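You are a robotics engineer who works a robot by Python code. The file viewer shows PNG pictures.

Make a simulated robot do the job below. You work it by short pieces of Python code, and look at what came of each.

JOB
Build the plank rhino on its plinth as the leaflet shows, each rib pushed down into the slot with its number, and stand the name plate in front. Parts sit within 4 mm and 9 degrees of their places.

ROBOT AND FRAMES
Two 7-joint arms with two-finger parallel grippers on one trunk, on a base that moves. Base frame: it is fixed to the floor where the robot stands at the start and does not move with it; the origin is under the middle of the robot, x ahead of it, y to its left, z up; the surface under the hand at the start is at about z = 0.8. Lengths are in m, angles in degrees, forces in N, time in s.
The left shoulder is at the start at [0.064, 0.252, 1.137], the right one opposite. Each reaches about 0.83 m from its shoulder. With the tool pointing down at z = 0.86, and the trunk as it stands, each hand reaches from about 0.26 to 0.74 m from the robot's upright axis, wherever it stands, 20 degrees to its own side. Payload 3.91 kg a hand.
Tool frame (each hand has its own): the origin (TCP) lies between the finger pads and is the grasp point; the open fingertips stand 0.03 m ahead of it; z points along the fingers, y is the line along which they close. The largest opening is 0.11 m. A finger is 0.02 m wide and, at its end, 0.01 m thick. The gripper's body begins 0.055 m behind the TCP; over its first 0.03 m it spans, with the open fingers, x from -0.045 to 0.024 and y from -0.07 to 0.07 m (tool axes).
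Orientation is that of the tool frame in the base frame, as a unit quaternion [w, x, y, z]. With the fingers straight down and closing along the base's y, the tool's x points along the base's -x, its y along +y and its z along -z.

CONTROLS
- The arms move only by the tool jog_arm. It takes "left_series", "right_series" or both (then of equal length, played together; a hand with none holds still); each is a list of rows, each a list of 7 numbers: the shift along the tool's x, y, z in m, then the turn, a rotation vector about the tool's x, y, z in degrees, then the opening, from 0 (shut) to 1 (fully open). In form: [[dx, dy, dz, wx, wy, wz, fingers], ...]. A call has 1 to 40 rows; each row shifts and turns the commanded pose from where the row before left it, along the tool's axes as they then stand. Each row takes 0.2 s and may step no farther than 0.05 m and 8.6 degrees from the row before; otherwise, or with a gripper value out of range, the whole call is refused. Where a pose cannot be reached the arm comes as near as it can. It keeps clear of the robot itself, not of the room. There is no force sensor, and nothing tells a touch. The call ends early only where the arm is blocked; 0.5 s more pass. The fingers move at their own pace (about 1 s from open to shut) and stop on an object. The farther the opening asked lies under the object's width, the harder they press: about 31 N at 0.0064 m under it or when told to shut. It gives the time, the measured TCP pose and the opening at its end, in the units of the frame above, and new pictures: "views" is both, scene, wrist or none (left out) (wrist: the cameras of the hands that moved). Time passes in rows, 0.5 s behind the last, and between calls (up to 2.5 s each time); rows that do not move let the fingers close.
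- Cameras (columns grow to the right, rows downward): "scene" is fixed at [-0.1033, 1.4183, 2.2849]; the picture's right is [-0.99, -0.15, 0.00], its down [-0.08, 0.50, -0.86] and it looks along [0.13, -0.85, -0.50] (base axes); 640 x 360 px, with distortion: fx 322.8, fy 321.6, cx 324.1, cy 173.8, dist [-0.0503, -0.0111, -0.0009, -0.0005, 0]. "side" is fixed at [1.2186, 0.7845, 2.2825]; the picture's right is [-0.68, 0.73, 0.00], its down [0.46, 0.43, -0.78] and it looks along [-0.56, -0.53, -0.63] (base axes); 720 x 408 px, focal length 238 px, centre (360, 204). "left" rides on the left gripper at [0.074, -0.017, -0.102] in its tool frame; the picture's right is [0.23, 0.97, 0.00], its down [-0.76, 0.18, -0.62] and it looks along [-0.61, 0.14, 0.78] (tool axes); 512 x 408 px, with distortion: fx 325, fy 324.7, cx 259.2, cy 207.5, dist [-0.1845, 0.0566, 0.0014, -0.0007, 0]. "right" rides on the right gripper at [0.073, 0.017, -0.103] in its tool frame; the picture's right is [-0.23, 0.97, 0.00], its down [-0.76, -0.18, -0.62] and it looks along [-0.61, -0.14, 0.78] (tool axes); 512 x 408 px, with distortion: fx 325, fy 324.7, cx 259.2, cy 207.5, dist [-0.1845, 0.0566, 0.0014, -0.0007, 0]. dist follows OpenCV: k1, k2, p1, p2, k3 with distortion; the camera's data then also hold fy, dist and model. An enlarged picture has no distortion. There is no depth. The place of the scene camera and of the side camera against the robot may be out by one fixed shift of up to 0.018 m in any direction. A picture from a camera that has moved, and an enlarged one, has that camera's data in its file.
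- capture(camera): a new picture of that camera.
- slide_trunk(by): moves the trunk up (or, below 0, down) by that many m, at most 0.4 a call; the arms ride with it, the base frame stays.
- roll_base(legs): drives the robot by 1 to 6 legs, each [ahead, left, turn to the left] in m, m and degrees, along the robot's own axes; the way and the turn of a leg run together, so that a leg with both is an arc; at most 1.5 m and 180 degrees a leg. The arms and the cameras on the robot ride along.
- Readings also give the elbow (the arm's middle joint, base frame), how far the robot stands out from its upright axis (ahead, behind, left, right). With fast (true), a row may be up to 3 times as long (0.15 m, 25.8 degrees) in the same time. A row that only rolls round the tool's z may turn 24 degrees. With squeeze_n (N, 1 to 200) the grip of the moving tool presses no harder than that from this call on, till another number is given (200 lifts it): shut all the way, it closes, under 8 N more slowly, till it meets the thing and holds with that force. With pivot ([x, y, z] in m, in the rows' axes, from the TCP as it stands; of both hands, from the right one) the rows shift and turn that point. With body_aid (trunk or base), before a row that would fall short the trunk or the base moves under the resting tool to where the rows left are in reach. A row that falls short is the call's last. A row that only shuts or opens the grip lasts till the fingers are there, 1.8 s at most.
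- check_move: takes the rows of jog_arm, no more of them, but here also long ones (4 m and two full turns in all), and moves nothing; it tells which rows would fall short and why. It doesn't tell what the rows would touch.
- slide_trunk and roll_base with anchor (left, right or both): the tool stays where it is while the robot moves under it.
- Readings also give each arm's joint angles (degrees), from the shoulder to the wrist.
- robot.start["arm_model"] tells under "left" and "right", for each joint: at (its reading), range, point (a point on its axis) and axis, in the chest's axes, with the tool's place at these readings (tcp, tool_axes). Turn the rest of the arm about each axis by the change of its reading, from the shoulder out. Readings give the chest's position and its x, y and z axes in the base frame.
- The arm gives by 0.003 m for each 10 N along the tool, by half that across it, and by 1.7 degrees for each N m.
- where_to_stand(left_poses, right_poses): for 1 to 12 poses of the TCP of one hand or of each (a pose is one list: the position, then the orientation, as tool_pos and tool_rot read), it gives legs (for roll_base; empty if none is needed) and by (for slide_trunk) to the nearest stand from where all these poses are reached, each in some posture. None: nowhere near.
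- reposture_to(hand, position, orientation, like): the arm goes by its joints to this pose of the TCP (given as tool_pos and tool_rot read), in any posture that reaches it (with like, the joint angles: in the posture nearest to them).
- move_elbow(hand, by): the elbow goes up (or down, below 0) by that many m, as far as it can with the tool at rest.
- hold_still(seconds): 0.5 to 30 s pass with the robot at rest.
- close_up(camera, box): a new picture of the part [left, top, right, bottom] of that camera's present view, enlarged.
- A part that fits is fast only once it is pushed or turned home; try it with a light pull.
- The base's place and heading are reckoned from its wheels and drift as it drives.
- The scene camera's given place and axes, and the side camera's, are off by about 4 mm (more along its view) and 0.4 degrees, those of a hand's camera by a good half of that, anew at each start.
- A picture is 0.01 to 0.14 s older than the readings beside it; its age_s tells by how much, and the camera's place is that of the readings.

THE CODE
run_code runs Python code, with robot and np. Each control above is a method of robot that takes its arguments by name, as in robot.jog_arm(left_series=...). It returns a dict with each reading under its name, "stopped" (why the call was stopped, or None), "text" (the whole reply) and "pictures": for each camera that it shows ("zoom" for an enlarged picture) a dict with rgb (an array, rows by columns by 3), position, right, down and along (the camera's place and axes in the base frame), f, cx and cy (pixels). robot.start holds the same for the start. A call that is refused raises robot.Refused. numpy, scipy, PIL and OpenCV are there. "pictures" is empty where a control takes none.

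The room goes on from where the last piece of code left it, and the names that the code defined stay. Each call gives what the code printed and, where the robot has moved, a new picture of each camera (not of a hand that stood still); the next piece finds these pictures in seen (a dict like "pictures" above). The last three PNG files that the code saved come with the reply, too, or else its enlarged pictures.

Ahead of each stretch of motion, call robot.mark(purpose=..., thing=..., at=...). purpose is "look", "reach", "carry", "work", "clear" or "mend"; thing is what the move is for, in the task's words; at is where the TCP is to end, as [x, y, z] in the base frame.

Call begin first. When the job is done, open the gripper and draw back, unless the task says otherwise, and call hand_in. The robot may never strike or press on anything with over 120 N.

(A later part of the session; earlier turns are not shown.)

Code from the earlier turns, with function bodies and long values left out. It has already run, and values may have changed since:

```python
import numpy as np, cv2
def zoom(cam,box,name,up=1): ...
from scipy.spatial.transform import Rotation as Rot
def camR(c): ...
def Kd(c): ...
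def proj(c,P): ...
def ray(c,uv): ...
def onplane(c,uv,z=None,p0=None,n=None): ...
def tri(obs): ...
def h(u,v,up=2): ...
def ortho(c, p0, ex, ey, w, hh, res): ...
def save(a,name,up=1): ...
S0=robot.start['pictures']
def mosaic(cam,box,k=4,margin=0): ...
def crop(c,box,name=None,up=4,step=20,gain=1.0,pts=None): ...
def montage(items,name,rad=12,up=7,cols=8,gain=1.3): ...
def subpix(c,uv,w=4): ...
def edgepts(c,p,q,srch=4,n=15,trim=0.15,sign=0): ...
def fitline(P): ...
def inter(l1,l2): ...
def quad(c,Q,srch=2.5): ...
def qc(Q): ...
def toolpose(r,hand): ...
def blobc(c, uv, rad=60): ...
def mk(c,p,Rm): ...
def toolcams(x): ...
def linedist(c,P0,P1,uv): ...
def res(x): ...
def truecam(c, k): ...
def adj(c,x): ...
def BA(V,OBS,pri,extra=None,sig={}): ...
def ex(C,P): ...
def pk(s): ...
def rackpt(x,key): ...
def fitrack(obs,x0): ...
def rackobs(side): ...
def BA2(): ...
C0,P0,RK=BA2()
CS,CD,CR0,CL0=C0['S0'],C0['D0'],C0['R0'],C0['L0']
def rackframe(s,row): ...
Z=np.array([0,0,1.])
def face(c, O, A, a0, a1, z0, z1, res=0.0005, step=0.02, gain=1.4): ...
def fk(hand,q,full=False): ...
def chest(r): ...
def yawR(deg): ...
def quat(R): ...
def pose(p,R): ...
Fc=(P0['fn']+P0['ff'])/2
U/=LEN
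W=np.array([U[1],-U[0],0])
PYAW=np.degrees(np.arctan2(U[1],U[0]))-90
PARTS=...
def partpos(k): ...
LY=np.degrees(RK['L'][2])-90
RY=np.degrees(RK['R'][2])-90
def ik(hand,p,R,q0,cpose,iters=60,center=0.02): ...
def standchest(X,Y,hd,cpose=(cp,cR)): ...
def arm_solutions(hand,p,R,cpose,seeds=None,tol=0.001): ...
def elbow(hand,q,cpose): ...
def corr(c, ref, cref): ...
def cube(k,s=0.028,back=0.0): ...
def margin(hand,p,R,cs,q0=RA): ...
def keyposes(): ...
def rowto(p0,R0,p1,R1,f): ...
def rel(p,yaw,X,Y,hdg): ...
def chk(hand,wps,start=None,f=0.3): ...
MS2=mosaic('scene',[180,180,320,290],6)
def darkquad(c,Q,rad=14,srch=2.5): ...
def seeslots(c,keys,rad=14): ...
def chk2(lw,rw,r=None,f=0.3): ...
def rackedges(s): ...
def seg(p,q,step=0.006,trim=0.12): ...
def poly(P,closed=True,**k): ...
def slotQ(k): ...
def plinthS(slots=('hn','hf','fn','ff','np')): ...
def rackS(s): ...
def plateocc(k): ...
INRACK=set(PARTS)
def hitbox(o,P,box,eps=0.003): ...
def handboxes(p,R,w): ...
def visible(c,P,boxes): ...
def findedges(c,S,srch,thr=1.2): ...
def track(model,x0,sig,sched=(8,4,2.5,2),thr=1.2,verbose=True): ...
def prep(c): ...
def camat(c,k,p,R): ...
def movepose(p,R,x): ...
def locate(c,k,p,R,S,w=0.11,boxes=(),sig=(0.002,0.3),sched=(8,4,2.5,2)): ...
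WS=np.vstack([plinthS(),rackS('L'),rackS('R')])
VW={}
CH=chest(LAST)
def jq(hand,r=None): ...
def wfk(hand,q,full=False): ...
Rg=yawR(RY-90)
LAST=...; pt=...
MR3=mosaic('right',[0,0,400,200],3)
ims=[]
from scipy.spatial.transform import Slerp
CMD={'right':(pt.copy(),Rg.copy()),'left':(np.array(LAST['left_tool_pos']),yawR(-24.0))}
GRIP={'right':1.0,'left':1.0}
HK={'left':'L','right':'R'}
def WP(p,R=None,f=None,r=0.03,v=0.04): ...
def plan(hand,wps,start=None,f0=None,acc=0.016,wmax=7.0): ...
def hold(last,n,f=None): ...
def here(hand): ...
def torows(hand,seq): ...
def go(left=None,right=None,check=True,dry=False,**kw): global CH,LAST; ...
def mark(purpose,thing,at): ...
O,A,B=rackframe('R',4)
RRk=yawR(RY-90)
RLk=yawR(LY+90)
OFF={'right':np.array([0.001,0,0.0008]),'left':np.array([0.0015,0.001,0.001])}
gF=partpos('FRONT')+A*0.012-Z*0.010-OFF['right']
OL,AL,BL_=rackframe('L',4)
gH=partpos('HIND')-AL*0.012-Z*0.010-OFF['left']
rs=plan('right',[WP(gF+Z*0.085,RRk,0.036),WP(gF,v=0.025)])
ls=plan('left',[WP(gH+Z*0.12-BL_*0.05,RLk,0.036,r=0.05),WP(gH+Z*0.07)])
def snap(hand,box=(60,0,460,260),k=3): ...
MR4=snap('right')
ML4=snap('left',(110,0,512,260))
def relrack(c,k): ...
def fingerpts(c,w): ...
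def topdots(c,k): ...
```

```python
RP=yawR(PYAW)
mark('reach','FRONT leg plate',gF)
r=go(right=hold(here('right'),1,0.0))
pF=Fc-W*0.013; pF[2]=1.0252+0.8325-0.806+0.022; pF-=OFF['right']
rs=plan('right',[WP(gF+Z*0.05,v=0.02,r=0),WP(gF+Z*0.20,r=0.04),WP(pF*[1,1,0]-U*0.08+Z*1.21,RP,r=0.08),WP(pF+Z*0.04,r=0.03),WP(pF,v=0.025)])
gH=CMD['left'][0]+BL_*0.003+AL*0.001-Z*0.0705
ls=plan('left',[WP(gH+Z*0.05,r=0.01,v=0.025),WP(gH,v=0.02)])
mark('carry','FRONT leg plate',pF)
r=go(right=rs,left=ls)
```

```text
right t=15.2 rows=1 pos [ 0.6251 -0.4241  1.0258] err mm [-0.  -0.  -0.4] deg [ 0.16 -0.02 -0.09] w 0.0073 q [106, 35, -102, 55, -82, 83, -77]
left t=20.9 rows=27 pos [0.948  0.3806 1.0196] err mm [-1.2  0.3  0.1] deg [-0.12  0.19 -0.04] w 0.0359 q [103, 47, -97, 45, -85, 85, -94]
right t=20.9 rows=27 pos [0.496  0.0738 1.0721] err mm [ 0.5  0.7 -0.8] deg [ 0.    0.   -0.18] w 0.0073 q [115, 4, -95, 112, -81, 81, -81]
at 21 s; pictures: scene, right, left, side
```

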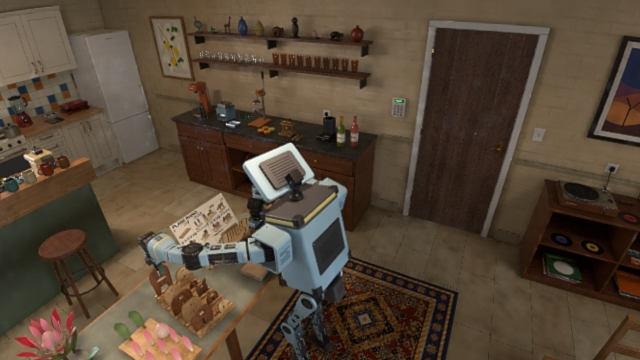

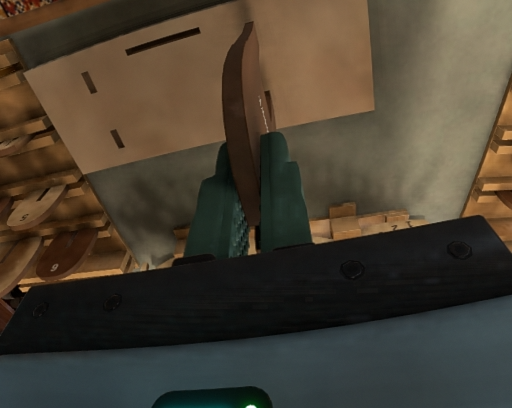

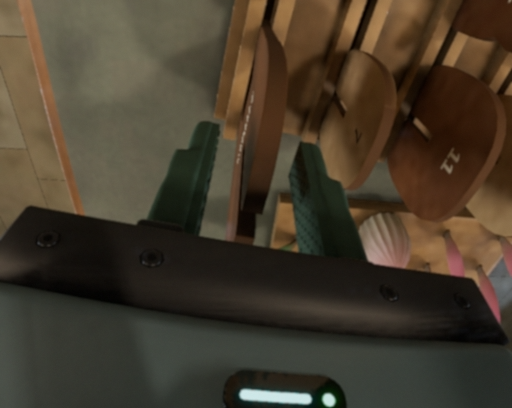

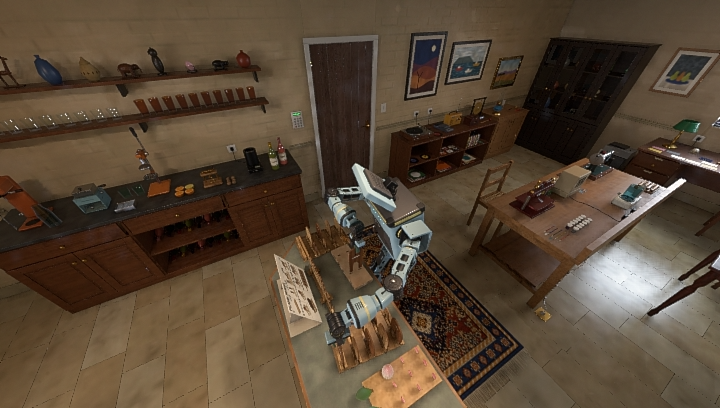

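```python
MR5=snap('right',(0,0,420,260))
def fixedcam(name,P,k=6):
    ref=CS if name=='scene' else CD
    uv=proj(mk(S0[name],ref['position'],camR(ref)),P); l,t=uv.min(0)-3; r_,b=uv.max(0)+3
    H_,W_=S0[name]['rgb'].shape[:2]; w=max(r_-l,W_/k); hh=max(b-t,H_/k); cx,cy=(l+r_)/2,(t+b)/2
    M=mosaic(name,[cx-w/2,cy-hh/2,cx+w/2,cy+hh/2],k); return prep(mk(M,ref['position'],camR(ref)))
D5=fixedcam('side',[Fc,Fc+Z*0.27]); S5=fixedcam('scene',[Fc,Fc+Z*0.27])
p5,R5=truecam(MR5,'R')['tool']
legbox=(p5+R5@[-0.013,0,0.105],R5,np.array([0.056,0.0045,0.117]))
VW['R5']=locate(MR5,'R',p5,R5,WS,w=0.0073,boxes=[legbox])
print(VW['R5']['tool'][0]-CMD['right'][0])
def relpl(p,R=None):
    d=p-Fc; s='u %.2f v %.2f z %.4f'%(1e3*d@U,1e3*d@W,p[2])
    if R is not None: s+=' | z-axis toward U %.2f W %.2f, yaw %.2f'%(np.degrees(R[:,2]@U),np.degrees(R[:,2]@W),np.degrees(-R[:,0]@U))
    return s
print(relpl(*VW['R5']['tool']))
Z5=zoom('right',[205,10,305,150],'a.png',2.5)
save(np.hstack([np.clip(D5['rgb'][:357,200:520]*1.5,0,255).astype(np.uint8),np.clip(S5['rgb'][:357,160:480]*1.3,0,255).astype(np.uint8)]),'b.png',2.5)
save(np.hstack([face(c_,Fc+U*0.004,W,-0.08,0.08,0.82,1.10,res=0.0003,step=0.01) for c_ in(D5,S5,VW['R5'])]),'c.png')
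```

```text
edges [304] rms 0.32
  shift mm [-1.6   0.87  0.74] turn deg [0.2  0.07 0.1 ] sd [0.27 0.2  0.14] [0.04 0.06 0.02]
[-0.0008  0.0017 -0.0003]
u 1.13 v -15.16 z 1.0726 | z-axis toward U 0.11 W 0.00, yaw -0.12
a.png 2.62 times; it has an f, cx and cy of its own (410, 512, 3) {'position': array([0.43  , 0.1104, 1.1747]), 'right': array([ 0.4845,  0.8748, -0.0006]), 'down': array([ 0.6831, -0.3779,  0.625 ]), 'along': array([ 0.5466, -0.3032, -0.7806]), 'f': 852.6, 'cx': 267.6, 'cy': 561.3, 'age_s': 0.039}
at 21 s; pictures: a.png, b.png, c.png
```

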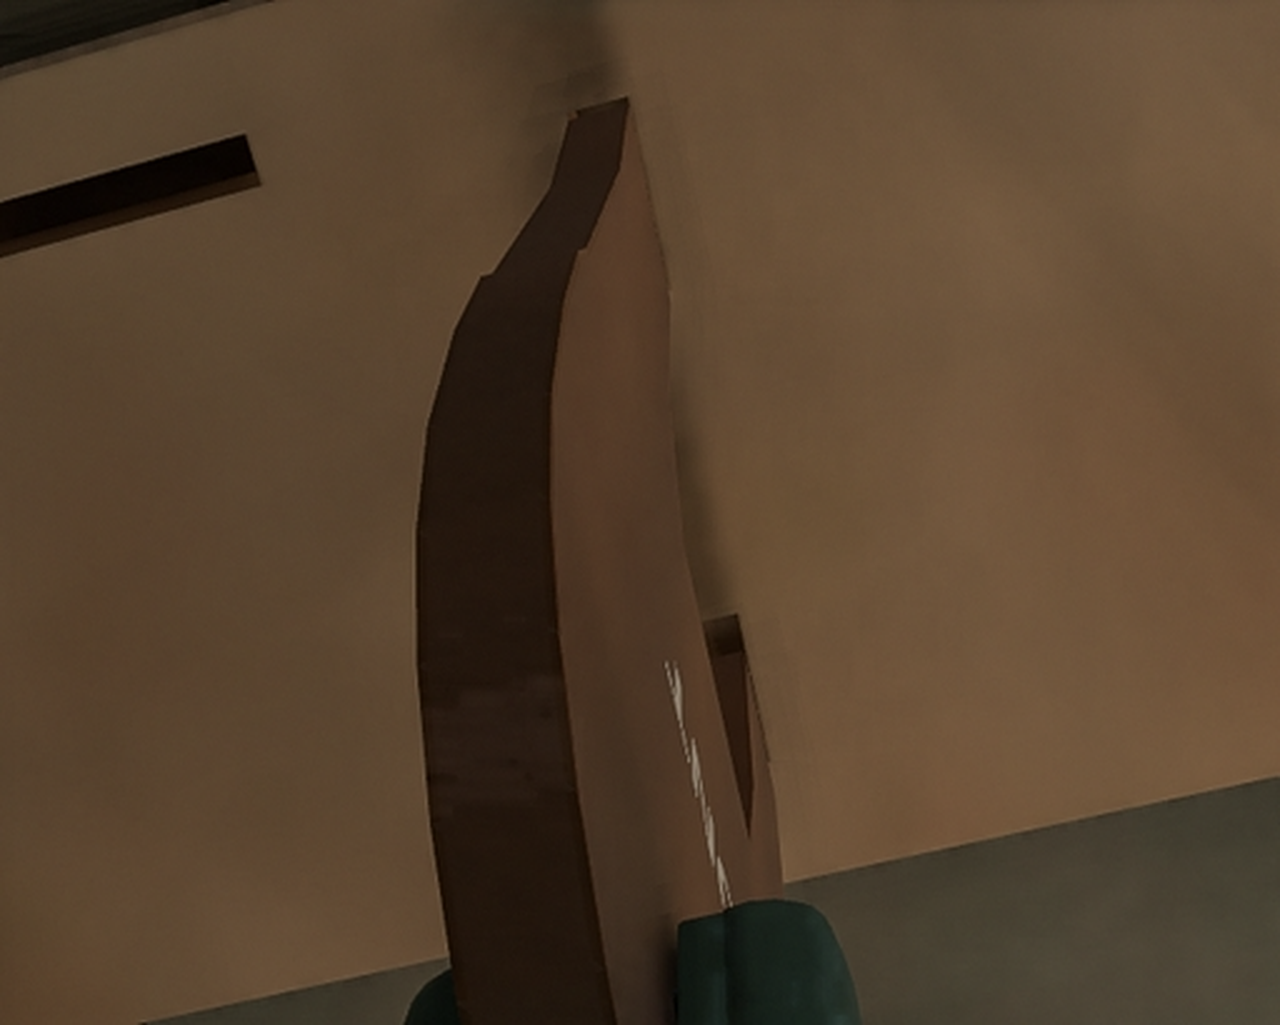

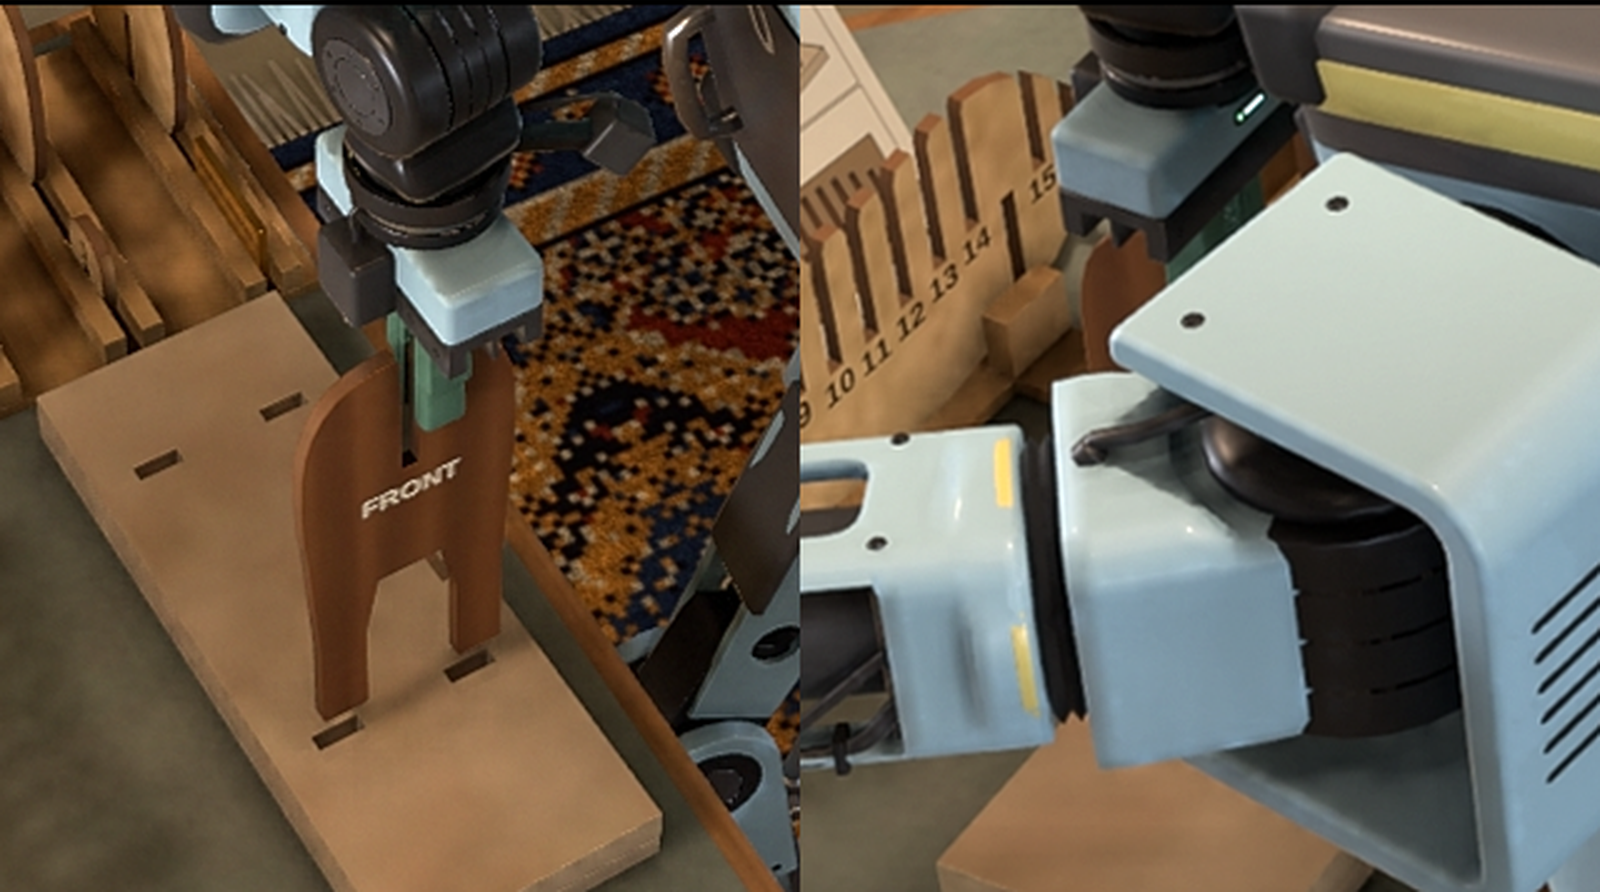

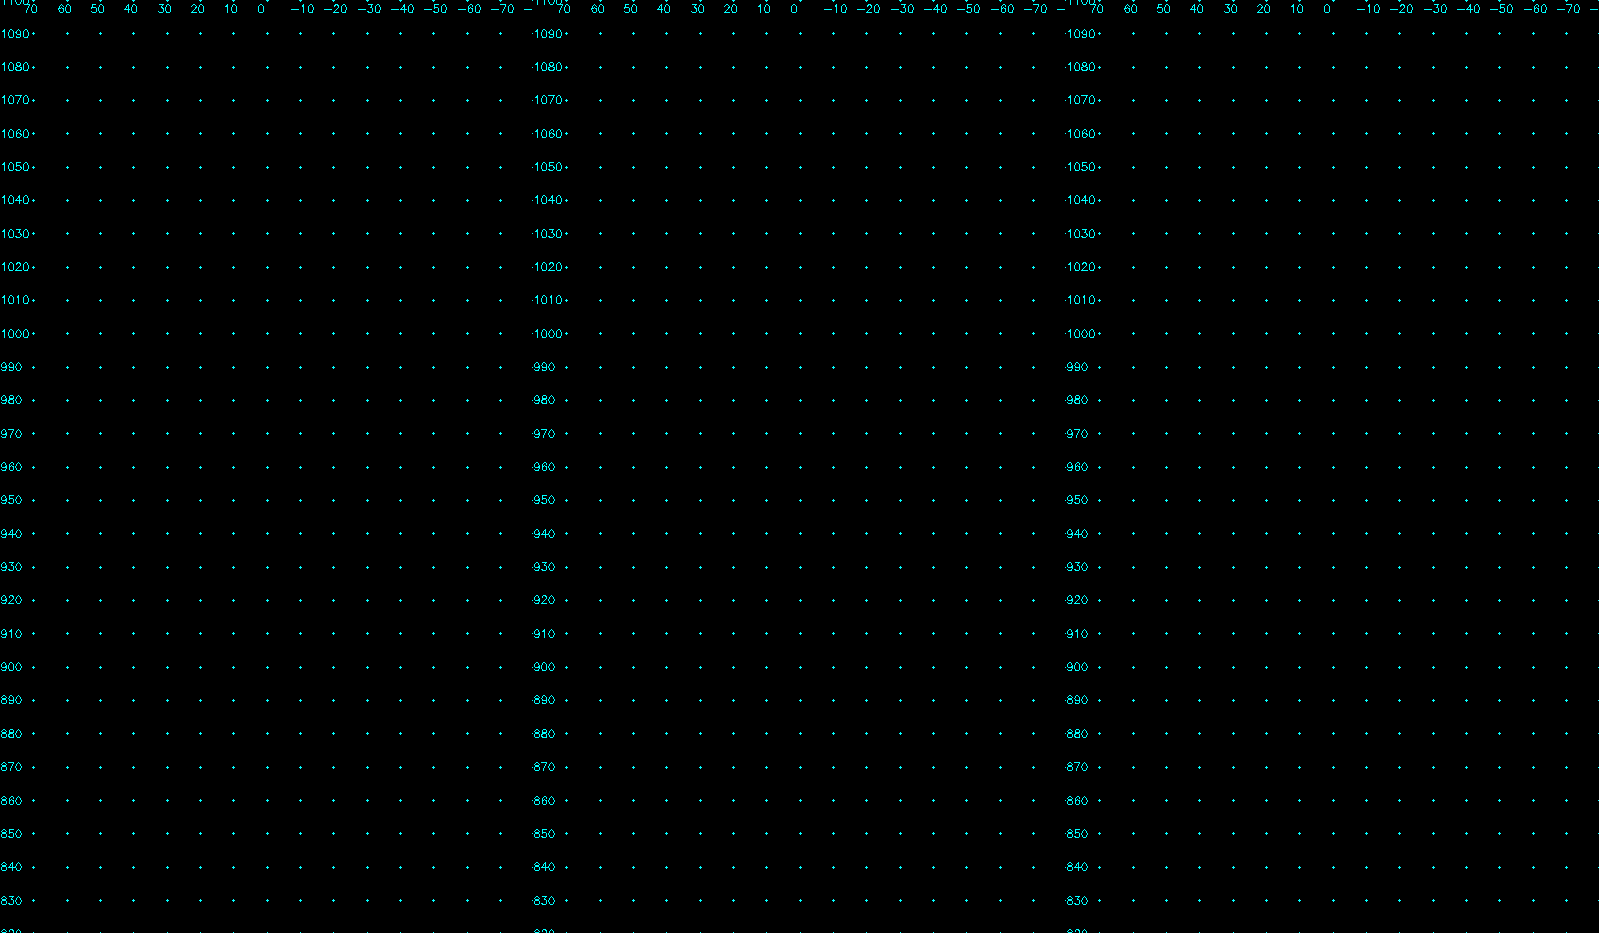

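```python
F0=Fc*[1,1,0]
def zcam(c_ref,cam,box):
    z=robot.close_up(camera=cam,box=[float(v) for v in box])['pictures']['zoom']; d=mk(z,c_ref['position'],camR(c_ref)); d['tool']=c_ref.get('tool'); return prep(d)
Z5a=zcam(VW['R5'],'right',[215,5,300,73]); Z5b=zcam(VW['R5'],'right',[225,72,310,140])
sl=np.vstack([slotQ('fn'),slotQ('ff')])
a1=crop(Z5a,[100,30,330,400],None,3,step=50,gain=2.5,pts=proj(Z5a,sl)); a2=crop(Z5b,[160,30,390,400],None,3,step=50,gain=2.5,pts=proj(Z5b,sl))
save(np.hstack([a1,a2]),'a.png')
save(np.hstack([face(c_,F0+U*0.0055,W,-0.08,0.08,0.82,1.10,res=0.00025,step=0.01,gain=2) for c_ in(D5,VW['R5'])]),'b.png')
# has the side camera's calibration held? fit it to the plinth edges
def fixfit(c,boxes=(),S=None):
    occ=[plateocc(n) for n in INRACK]+list(boxes); S=plinthS() if S is None else S
    model=lambda x:[(dict(c,cx=c['cx']+x[0],cy=c['cy']+x[1]),S,occ)]
    x,sd,D=track(model,[0,0],[2,2],(3,2,1.5)); print('  picture shift',x,sd); return model(x)[0][0]
D5=fixfit(D5,[legbox])
```

```text
edges [177] rms 0.21
  picture shift [-0.1097  0.1563] [0.1341 0.1128]
at 21 s; pictures: a.png, b.png
```

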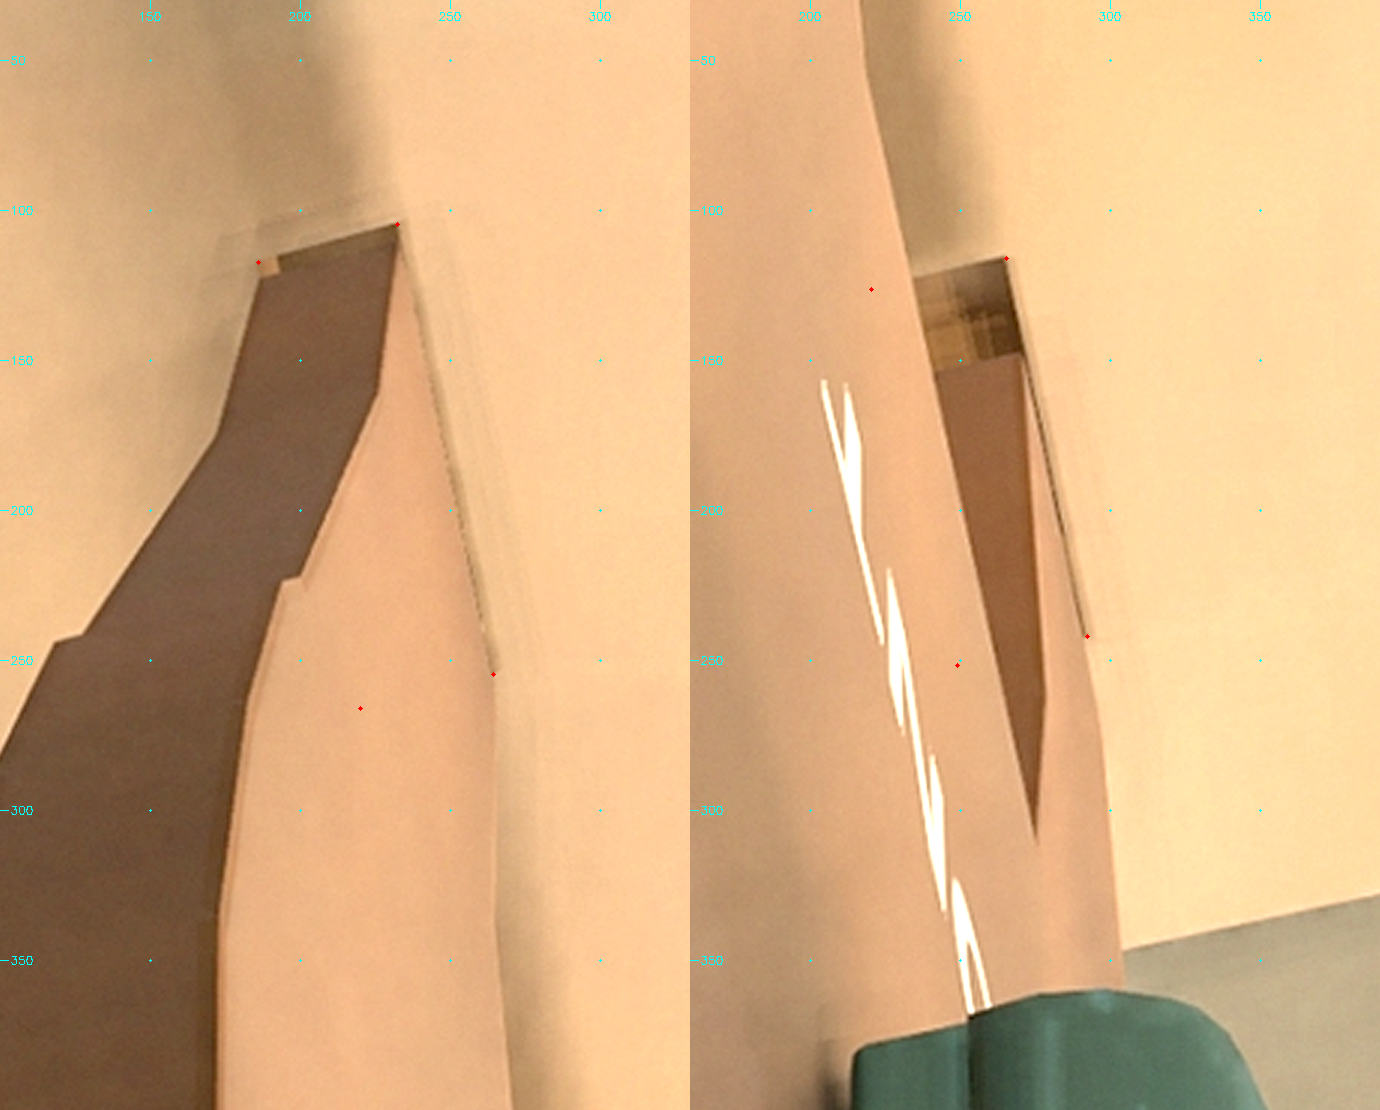

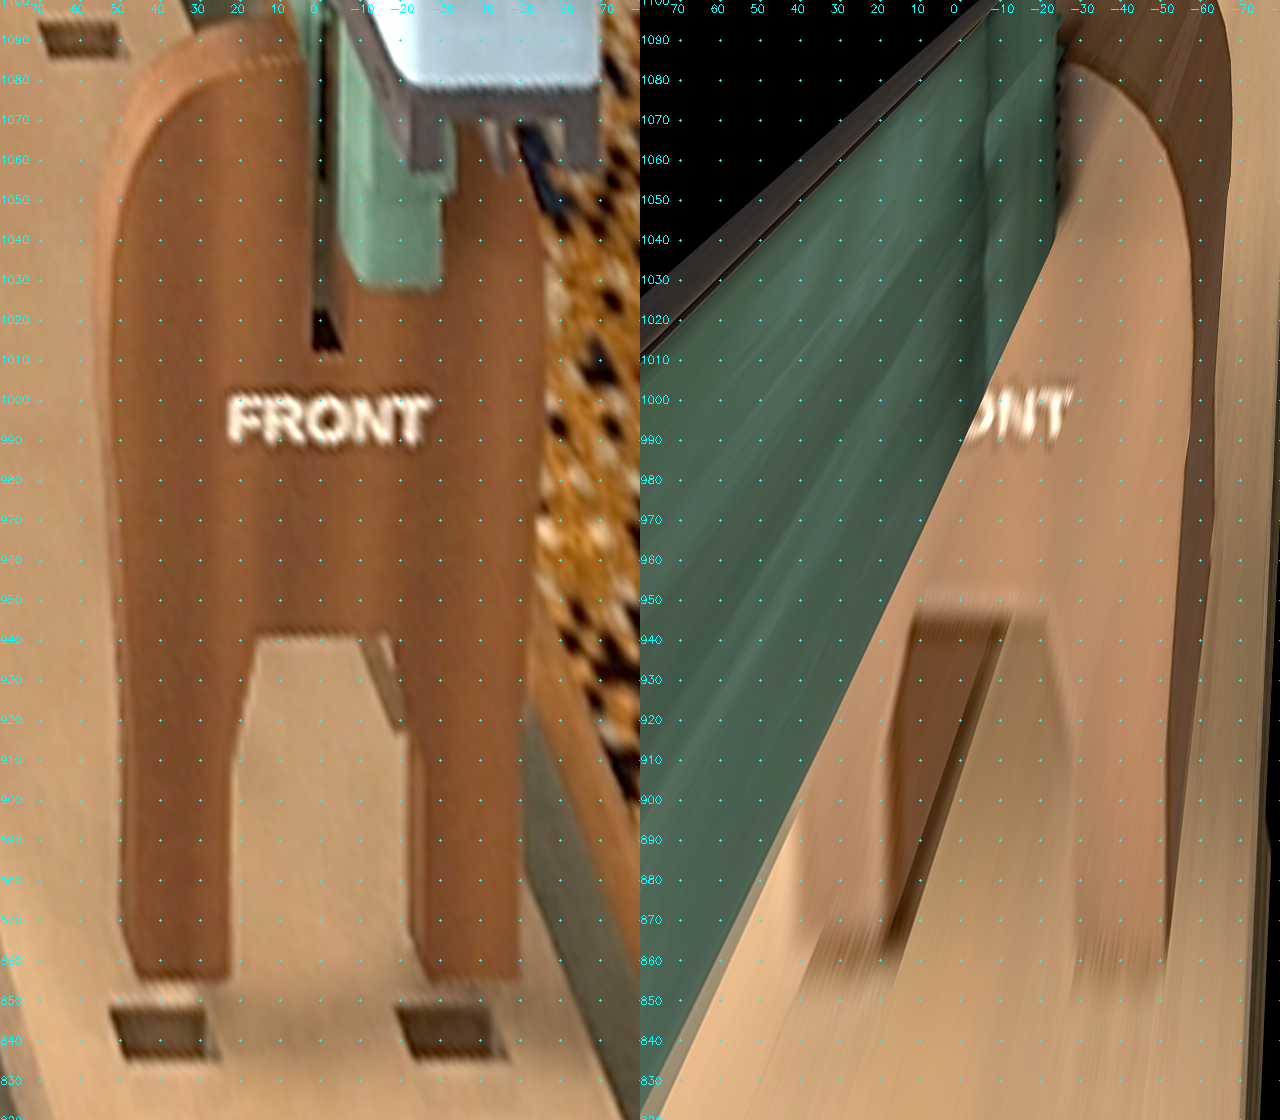

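```python
PF=np.c_[U,W,Z]*[1,1,1]   # columns u,v,z
def uvz(P,O=None): 
    O=F0 if O is None else O; return ((np.asarray(P)-O)@PF)*1e3
for c_,uv in((Z5a,(233,109.5)),(Z5a,(186.5,122.3)),(Z5b,(270.5,147.5)),(Z5b,(243,154))):
    print([uvz(onplane(c_,uv,z=z)[0]).round(2).tolist() for z in(0.853,0.855)])
def prismS(outline,t,cam_local,closed=False,step=0.003,cross=()):
    """edge samples (local: y across the plate, x,z in it) of a plate; outline runs with the material on its left seen with x right, z up"""
    out=[]; o=np.array(outline,float); n=len(o)
    for i in range(n-(0 if closed else 1)):
        p,q=o[i],o[(i+1)%n]; d=q-p; nr=np.array([d[1],-d[0]]); front=nr@(cam_local[[0,2]]-p)>0
        for s in(-1,1):
            if front or s*(cam_local[1]-s*t/2)>0: out.append(seg([p[0],s*t/2,p[1]],[q[0],s*t/2,q[1]],step,0.2))
    for i in cross:
        p=o[i]; vis=False
        for a,b in((o[i-1],p),(p,o[(i+1)%n])):
            d=b-a; vis|=np.array([d[1],-d[0]])@(cam_local[[0,2]]-p)>0
        if vis: out.append(seg([p[0],-t/2,p[1]],[p[0],t/2,p[1]],0.001,0.2))
    return np.vstack(out)
def place(S,p,R): return np.c_[p+S[:,:3]@R.T,S[:,3:6]@R.T]
RPL=np.c_[-W,U,Z]*1.0
if np.linalg.det(RPL)<0: RPL=np.c_[W,U,Z]
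print(np.linalg.det(RPL),RPL[:,0]@W)
def legS(cl,ho=0.0481,hi=0.0241,t=0.008,hgt=0.045):
    return np.vstack([prismS([(a,hgt),(a,0),(b,0),(b,hgt)],t,cl,cross=(1,2)) for a,b in((-ho,-hi),(hi,ho))])
def legpose(x,O): return O+PF@x[:3],Rot.from_rotvec(PF@x[3:6]).as_matrix()@RPL
def fitleg(cams,O,x0,w=0.0073,sig=(0.001,0.3),shape=(0.0481,0.0241,0.008),ssig=(0.0003,0.0003,0.0001),sched=(5,3,2,1.5)):
    p,R=legpose(np.array(x0),O); cls=[R.T@(c_['position']-p) for c_ in cams]
    def model(x):
        p,R=legpose(x,O); out=[]
        for c_,cl in zip(cams,cls):
            bx=[(p+R@[0,0,0.16],R,np.array([0.054,0.0039,0.073]))]+[(p+R@[s*0.0361,0,0.04],R,np.array([0.0115,0.0035,0.0395])) for s in(-1,1)]
            if c_.get('tool'): bx+=handboxes(*c_['tool'],w)
            out.append((c_,place(legS(cl,*x[6:9]),p,R),bx))
        return out
    x,sd,D=track(model,np.r_[x0,shape],[sig[0]]*3+[np.radians(sig[1])]*3+list(ssig),sched)
    print('  leg foot u,v,z',(x[:3]*1e3).round(2),'turn about U,W,Z',np.degrees(x[3:6]).round(2),'shape',(x[6:]*1e3).round(2),'sd',(sd[:3]*1e3).round(2),np.degrees(sd[3:6]).round(2))
    return x,D,model(x)
x5,D_,Mo=fitleg([Z5a,Z5b,D5],F0,[0.0013,-0.002,0.854,0,0,0])
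a1=crop(Z5a,[100,30,330,400],None,3,step=50,gain=2.5,pts=proj(Z5a,Mo[0][1][D_[0][0],:3])); a2=crop(Z5b,[160,30,390,400],None,3,step=50,gain=2.5,pts=proj(Z5b,Mo[1][1][D_[1][0],:3]))
save(np.hstack([a1,a2]),'a.png')
uv=proj(D5,Fc); crop(D5,[uv[0]-55,uv[1]-70,uv[0]+55,uv[1]+30],'b.png',10,step=50,gain=2,pts=proj(D5,Mo[2][1][D_[2][0],:3]))
```

```text
[[5.13, -50.04, 853.0], [5.22, -50.26, 855.0]]
[[-2.94, -50.03, 853.0], [-2.8, -50.26, 855.0]]
[[4.96, 22.73, 853.0], [5.05, 22.06, 855.0]]
[[-0.0, 22.75, 853.0], [0.12, 22.07, 855.0]]
0.9999999999999999 0.9999999999999998
  edges [59, 37, 114] rms 0.23
  leg foot u,v,z [  1.06  -2.21 854.69] turn about U,W,Z [-0.05 -0.02 -0.09] shape [47.99 24.26  8.01] sd [0.05 0.09 0.39] [0.2  0.1  0.04]
at 21 s; pictures: a.png, b.png
```

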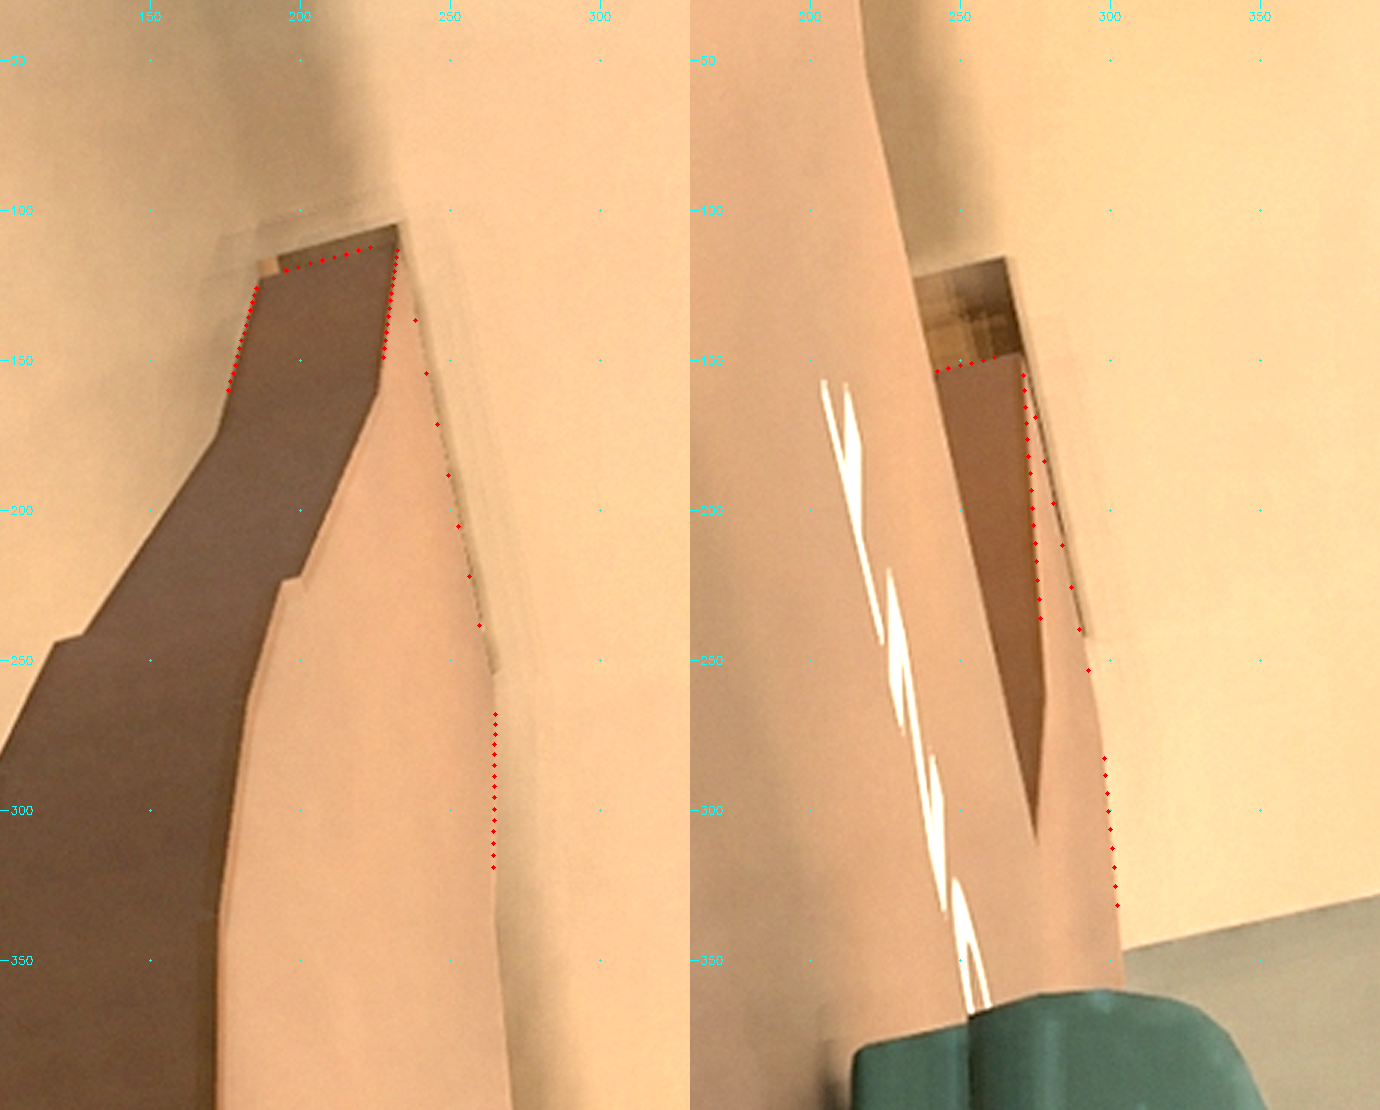

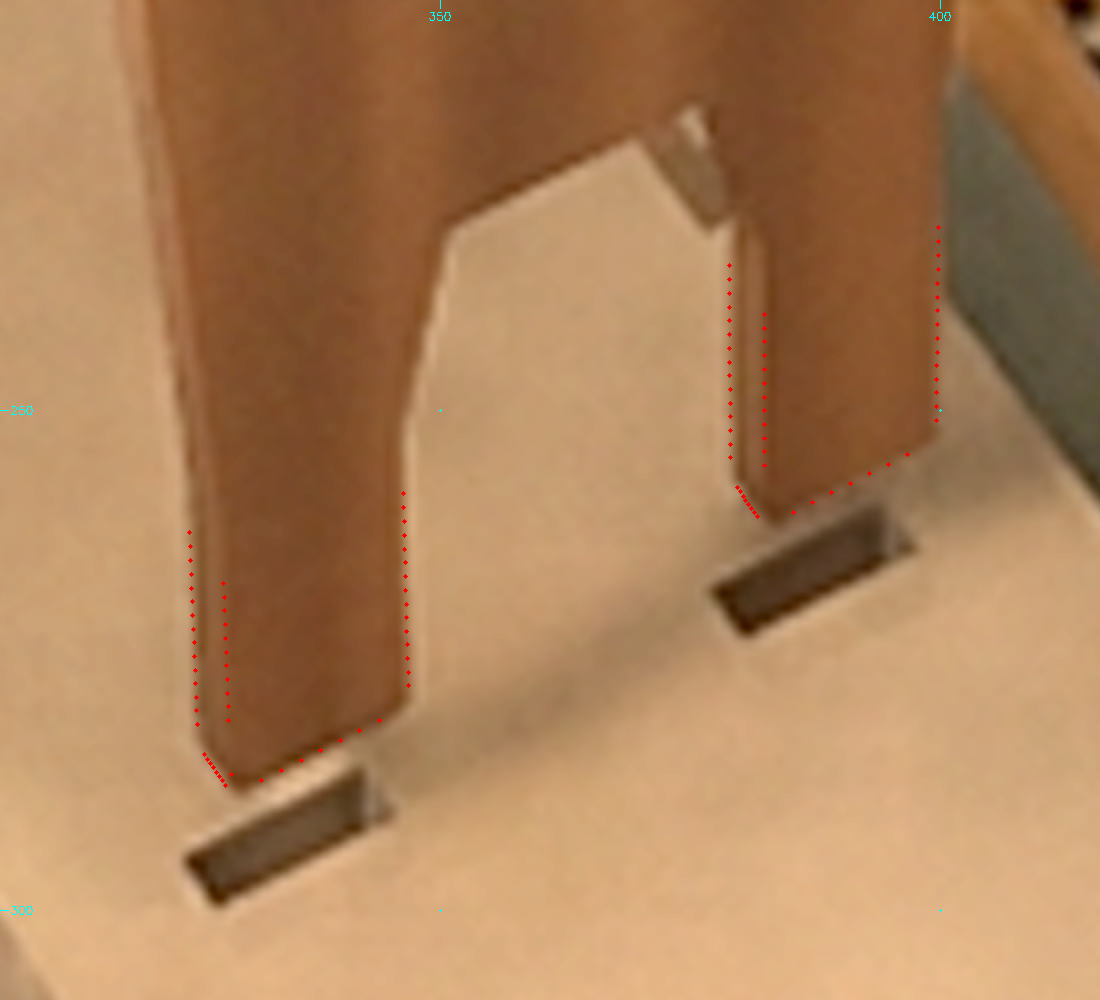

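```python
def corrected(hand,pivot,d,rot=(0,0,0)):
    p,R=CMD[hand]; Q=Rot.from_rotvec(PF@np.array(rot)).as_matrix()
    return pivot+Q@(p-pivot)+PF@np.array(d),Q@R
pv=F0+PF@x5[:3]
p1,R1_=corrected('right',pv,[-0.00095,0.00215,0.8345-x5[2]],[0,0,-x5[5]])
mark('carry','FRONT leg plate',p1-Z*0.016)
r=go(right=plan('right',[WP(p1+Z*0.008,R1_,r=0.004,v=0.012),WP(p1,v=0.008)]))
```

```text
right t=21.8 rows=3 pos [0.499  0.0718 1.0518] err mm [ 1.7  0.2 -0.9] deg [ 0.    0.   -0.27] w 0.0073 q [113, 4, -98, 112, -83, 79, -81]
at 22 s; pictures: scene, right, side
```

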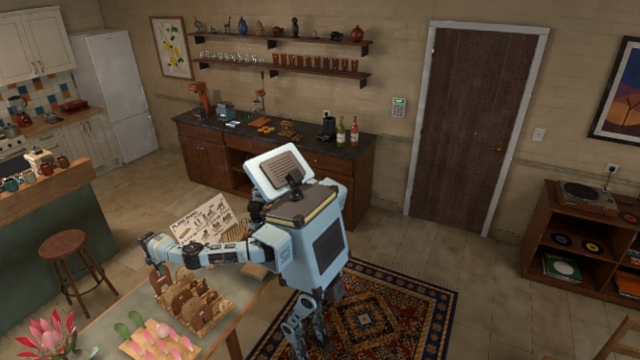

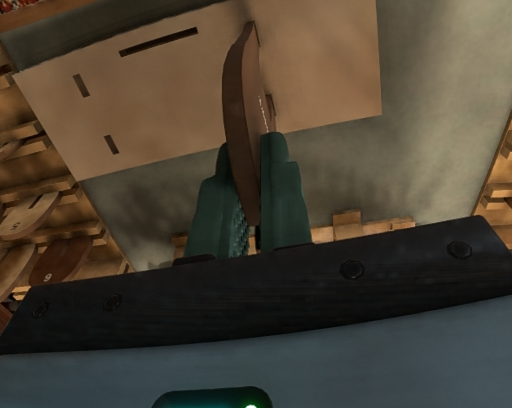

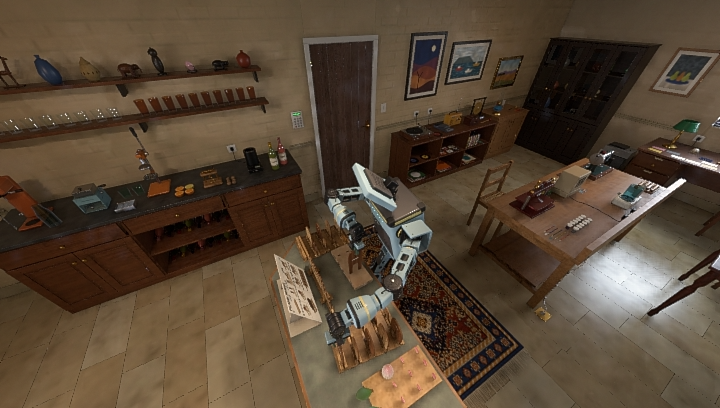

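```python
def viewpos(c,hand,P):
    # raw-picture pixel of world points, for choosing a box to enlarge
    return proj(mk(S0[hand],c['position'],camR(c)),P)
def zoomat(c,hand,P,k=6):
    u,v=viewpos(c,hand,np.array(P)); w,hh=512/k,408/k; u=np.clip(u,w/2,512-w/2); v=np.clip(v,hh/2,408-hh/2)
    return zcam(c,hand,[u-w/2,v-hh/2,u+w/2,v+hh/2])
def checkleg(hand,O,keys,x0,xoff=-0.013,name='a.png',boxes=()):
    k=HK[hand]; M=snap(hand,(0,0,420,260) if hand=='right' else (60,0,512,260)); p,R=truecam(M,k)['tool']
    lb=(p+R@[xoff,0,0.105],R,np.array([0.056,0.0045,0.117]))
    c_=locate(M,k,p,R,WS,w=0.0073,boxes=[lb]+list(boxes)); print(' tool',relpl(*c_['tool']),' seen-cmd',((c_['tool'][0]-CMD[hand][0])*1e3).round(2))
    za,zb=[zoomat(c_,hand,P0[n]) for n in keys]
    Dv=fixfit(fixedcam('side',[O+Z*0.83,O+Z*1.0]),[lb]+list(boxes))
    x,D_,Mo=fitleg([za,zb,Dv],O,x0,shape=(0.048,0.0242,0.008),ssig=(0.0001,0.0001,0.00003))
    ims=[]
    for i,(z_,n) in enumerate(zip((za,zb),keys)):
        u,v=proj(z_,P0[n]); ims.append(crop(z_,[u-75,v-120,u+75,v+120],None,4,step=50,gain=2.5,pts=np.vstack([proj(z_,slotQ(n)),proj(z_,Mo[i][1][D_[i][0],:3])]))[:956,:596])
    u,v=proj(Dv,O+Z*0.8325); ims.append(crop(Dv,[u-50,v-100,u+50,v+60],None,6,step=50,gain=2)[:956])
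    save(np.hstack(ims),name); return x,c_,Dv
x6,c6,D6=checkleg('right',F0,('fn','ff'),[0,0,0.8345,0,0,0])
```

```text
edges [296] rms 0.30
  shift mm [-1.02  0.94  0.91] turn deg [ 0.11  0.04 -0.04] sd [0.24 0.16 0.13] [0.03 0.06 0.02]
 tool u -0.68 v -12.13 z 1.0522 | z-axis toward U 0.08 W -0.08, yaw -0.14  seen-cmd [-0.15  0.62 -0.51]
  edges [169] rms 0.25
  picture shift [-0.0529  0.138 ] [0.136  0.1156]
  edges [58, 36, 113] rms 0.28
  leg foot u,v,z [ -0.84   0.65 833.79] turn about U,W,Z [-0.08 -0.   -0.08] shape [48.02 24.19  8.01] sd [0.04 0.09 0.41] [0.2  0.11 0.04]
at 22 s; pictures: a.png
```

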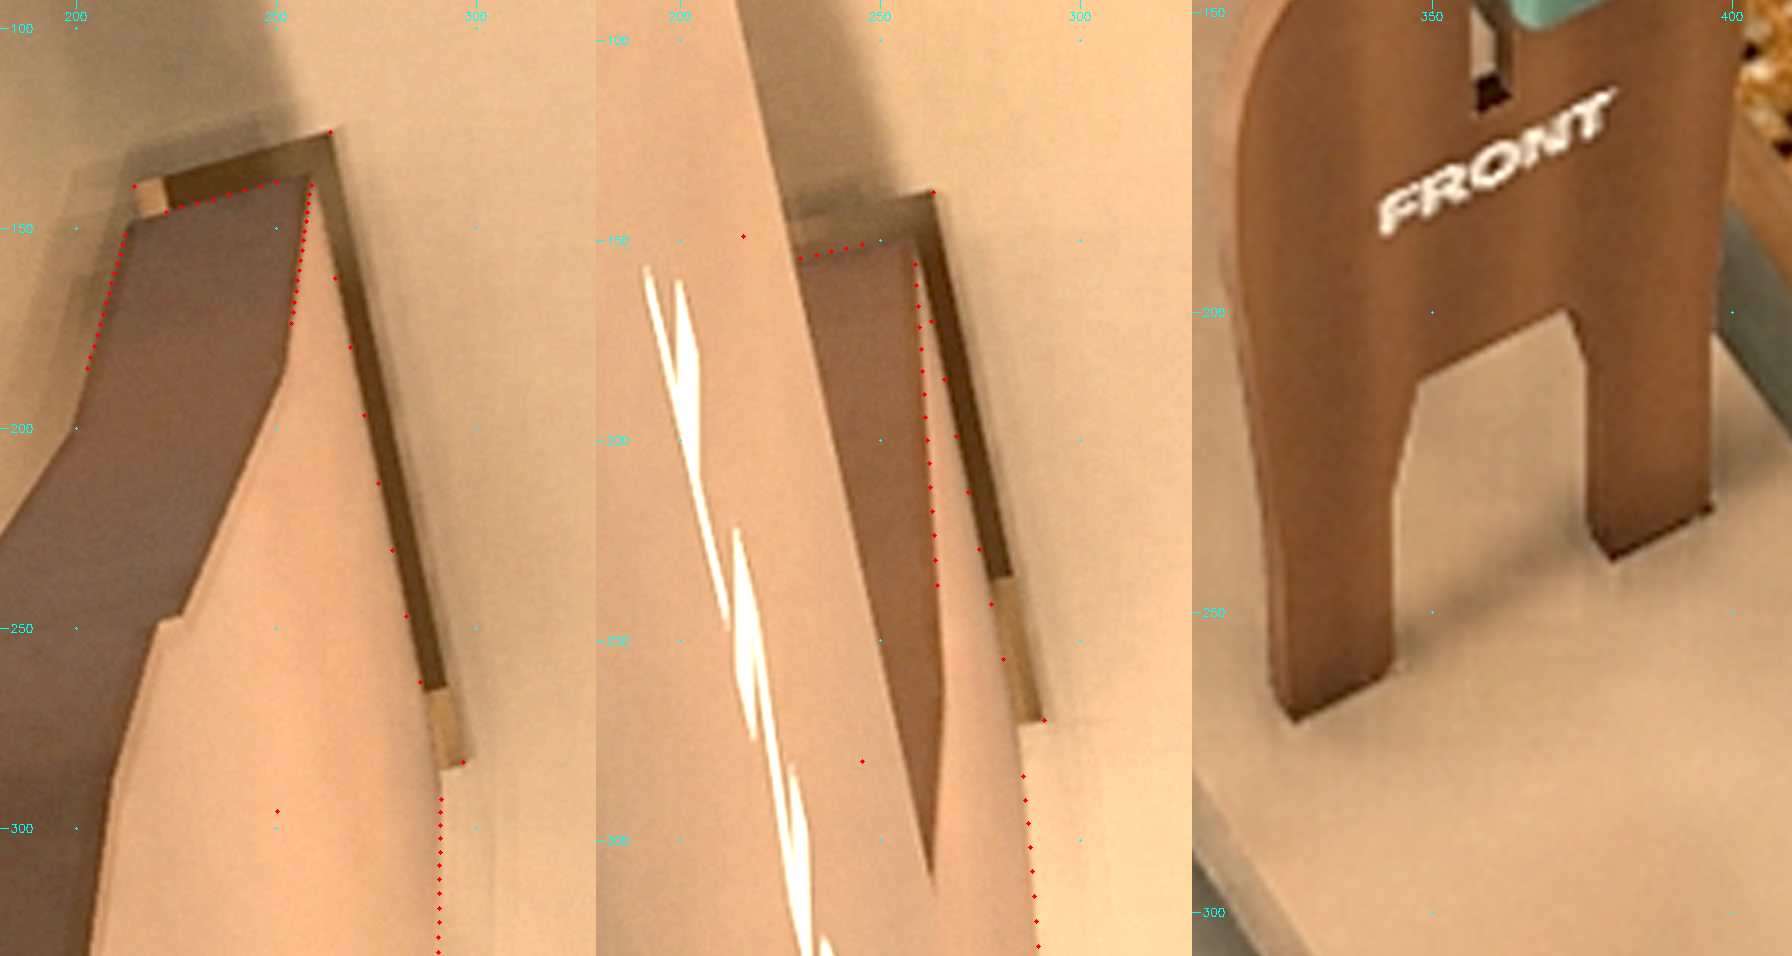

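```python
p1,R1_=corrected('right',F0+PF@x6[:3],[0.0009,-0.00065,0])
r=go(right=[(p1,R1_,0.0)])
x7,c7,D7=checkleg('right',F0,('fn','ff'),[-0.0003,0.0003,0.834,0,0,0])
```

```text
right t=22.3 rows=1 pos [0.497  0.0723 1.0517] err mm [ 0.1 -0.3 -1. ] deg [ 0.    0.   -0.27] w 0.0073 q [113, 4, -98, 112, -83, 79, -81]
  edges [284] rms 0.29
  shift mm [-0.59 -0.03  0.71] turn deg [0.15 0.05 0.13] sd [0.26 0.18 0.13] [0.04 0.06 0.02]
 tool u -0.21 v -12.57 z 1.0527 | z-axis toward U 0.13 W -0.07, yaw -0.13  seen-cmd [-0.07  0.16  0.02]
  edges [166] rms 0.25
  picture shift [-0.0655  0.1482] [0.138  0.1164]
  edges [58, 37, 118] rms 0.27
  leg foot u,v,z [ -0.18   0.37 833.69] turn about U,W,Z [-0.3  -0.01 -0.07] shape [48.03 24.21  8.01] sd [0.04 0.09 0.41] [0.2  0.1  0.04]
at 22 s; pictures: scene, side, a.png
```

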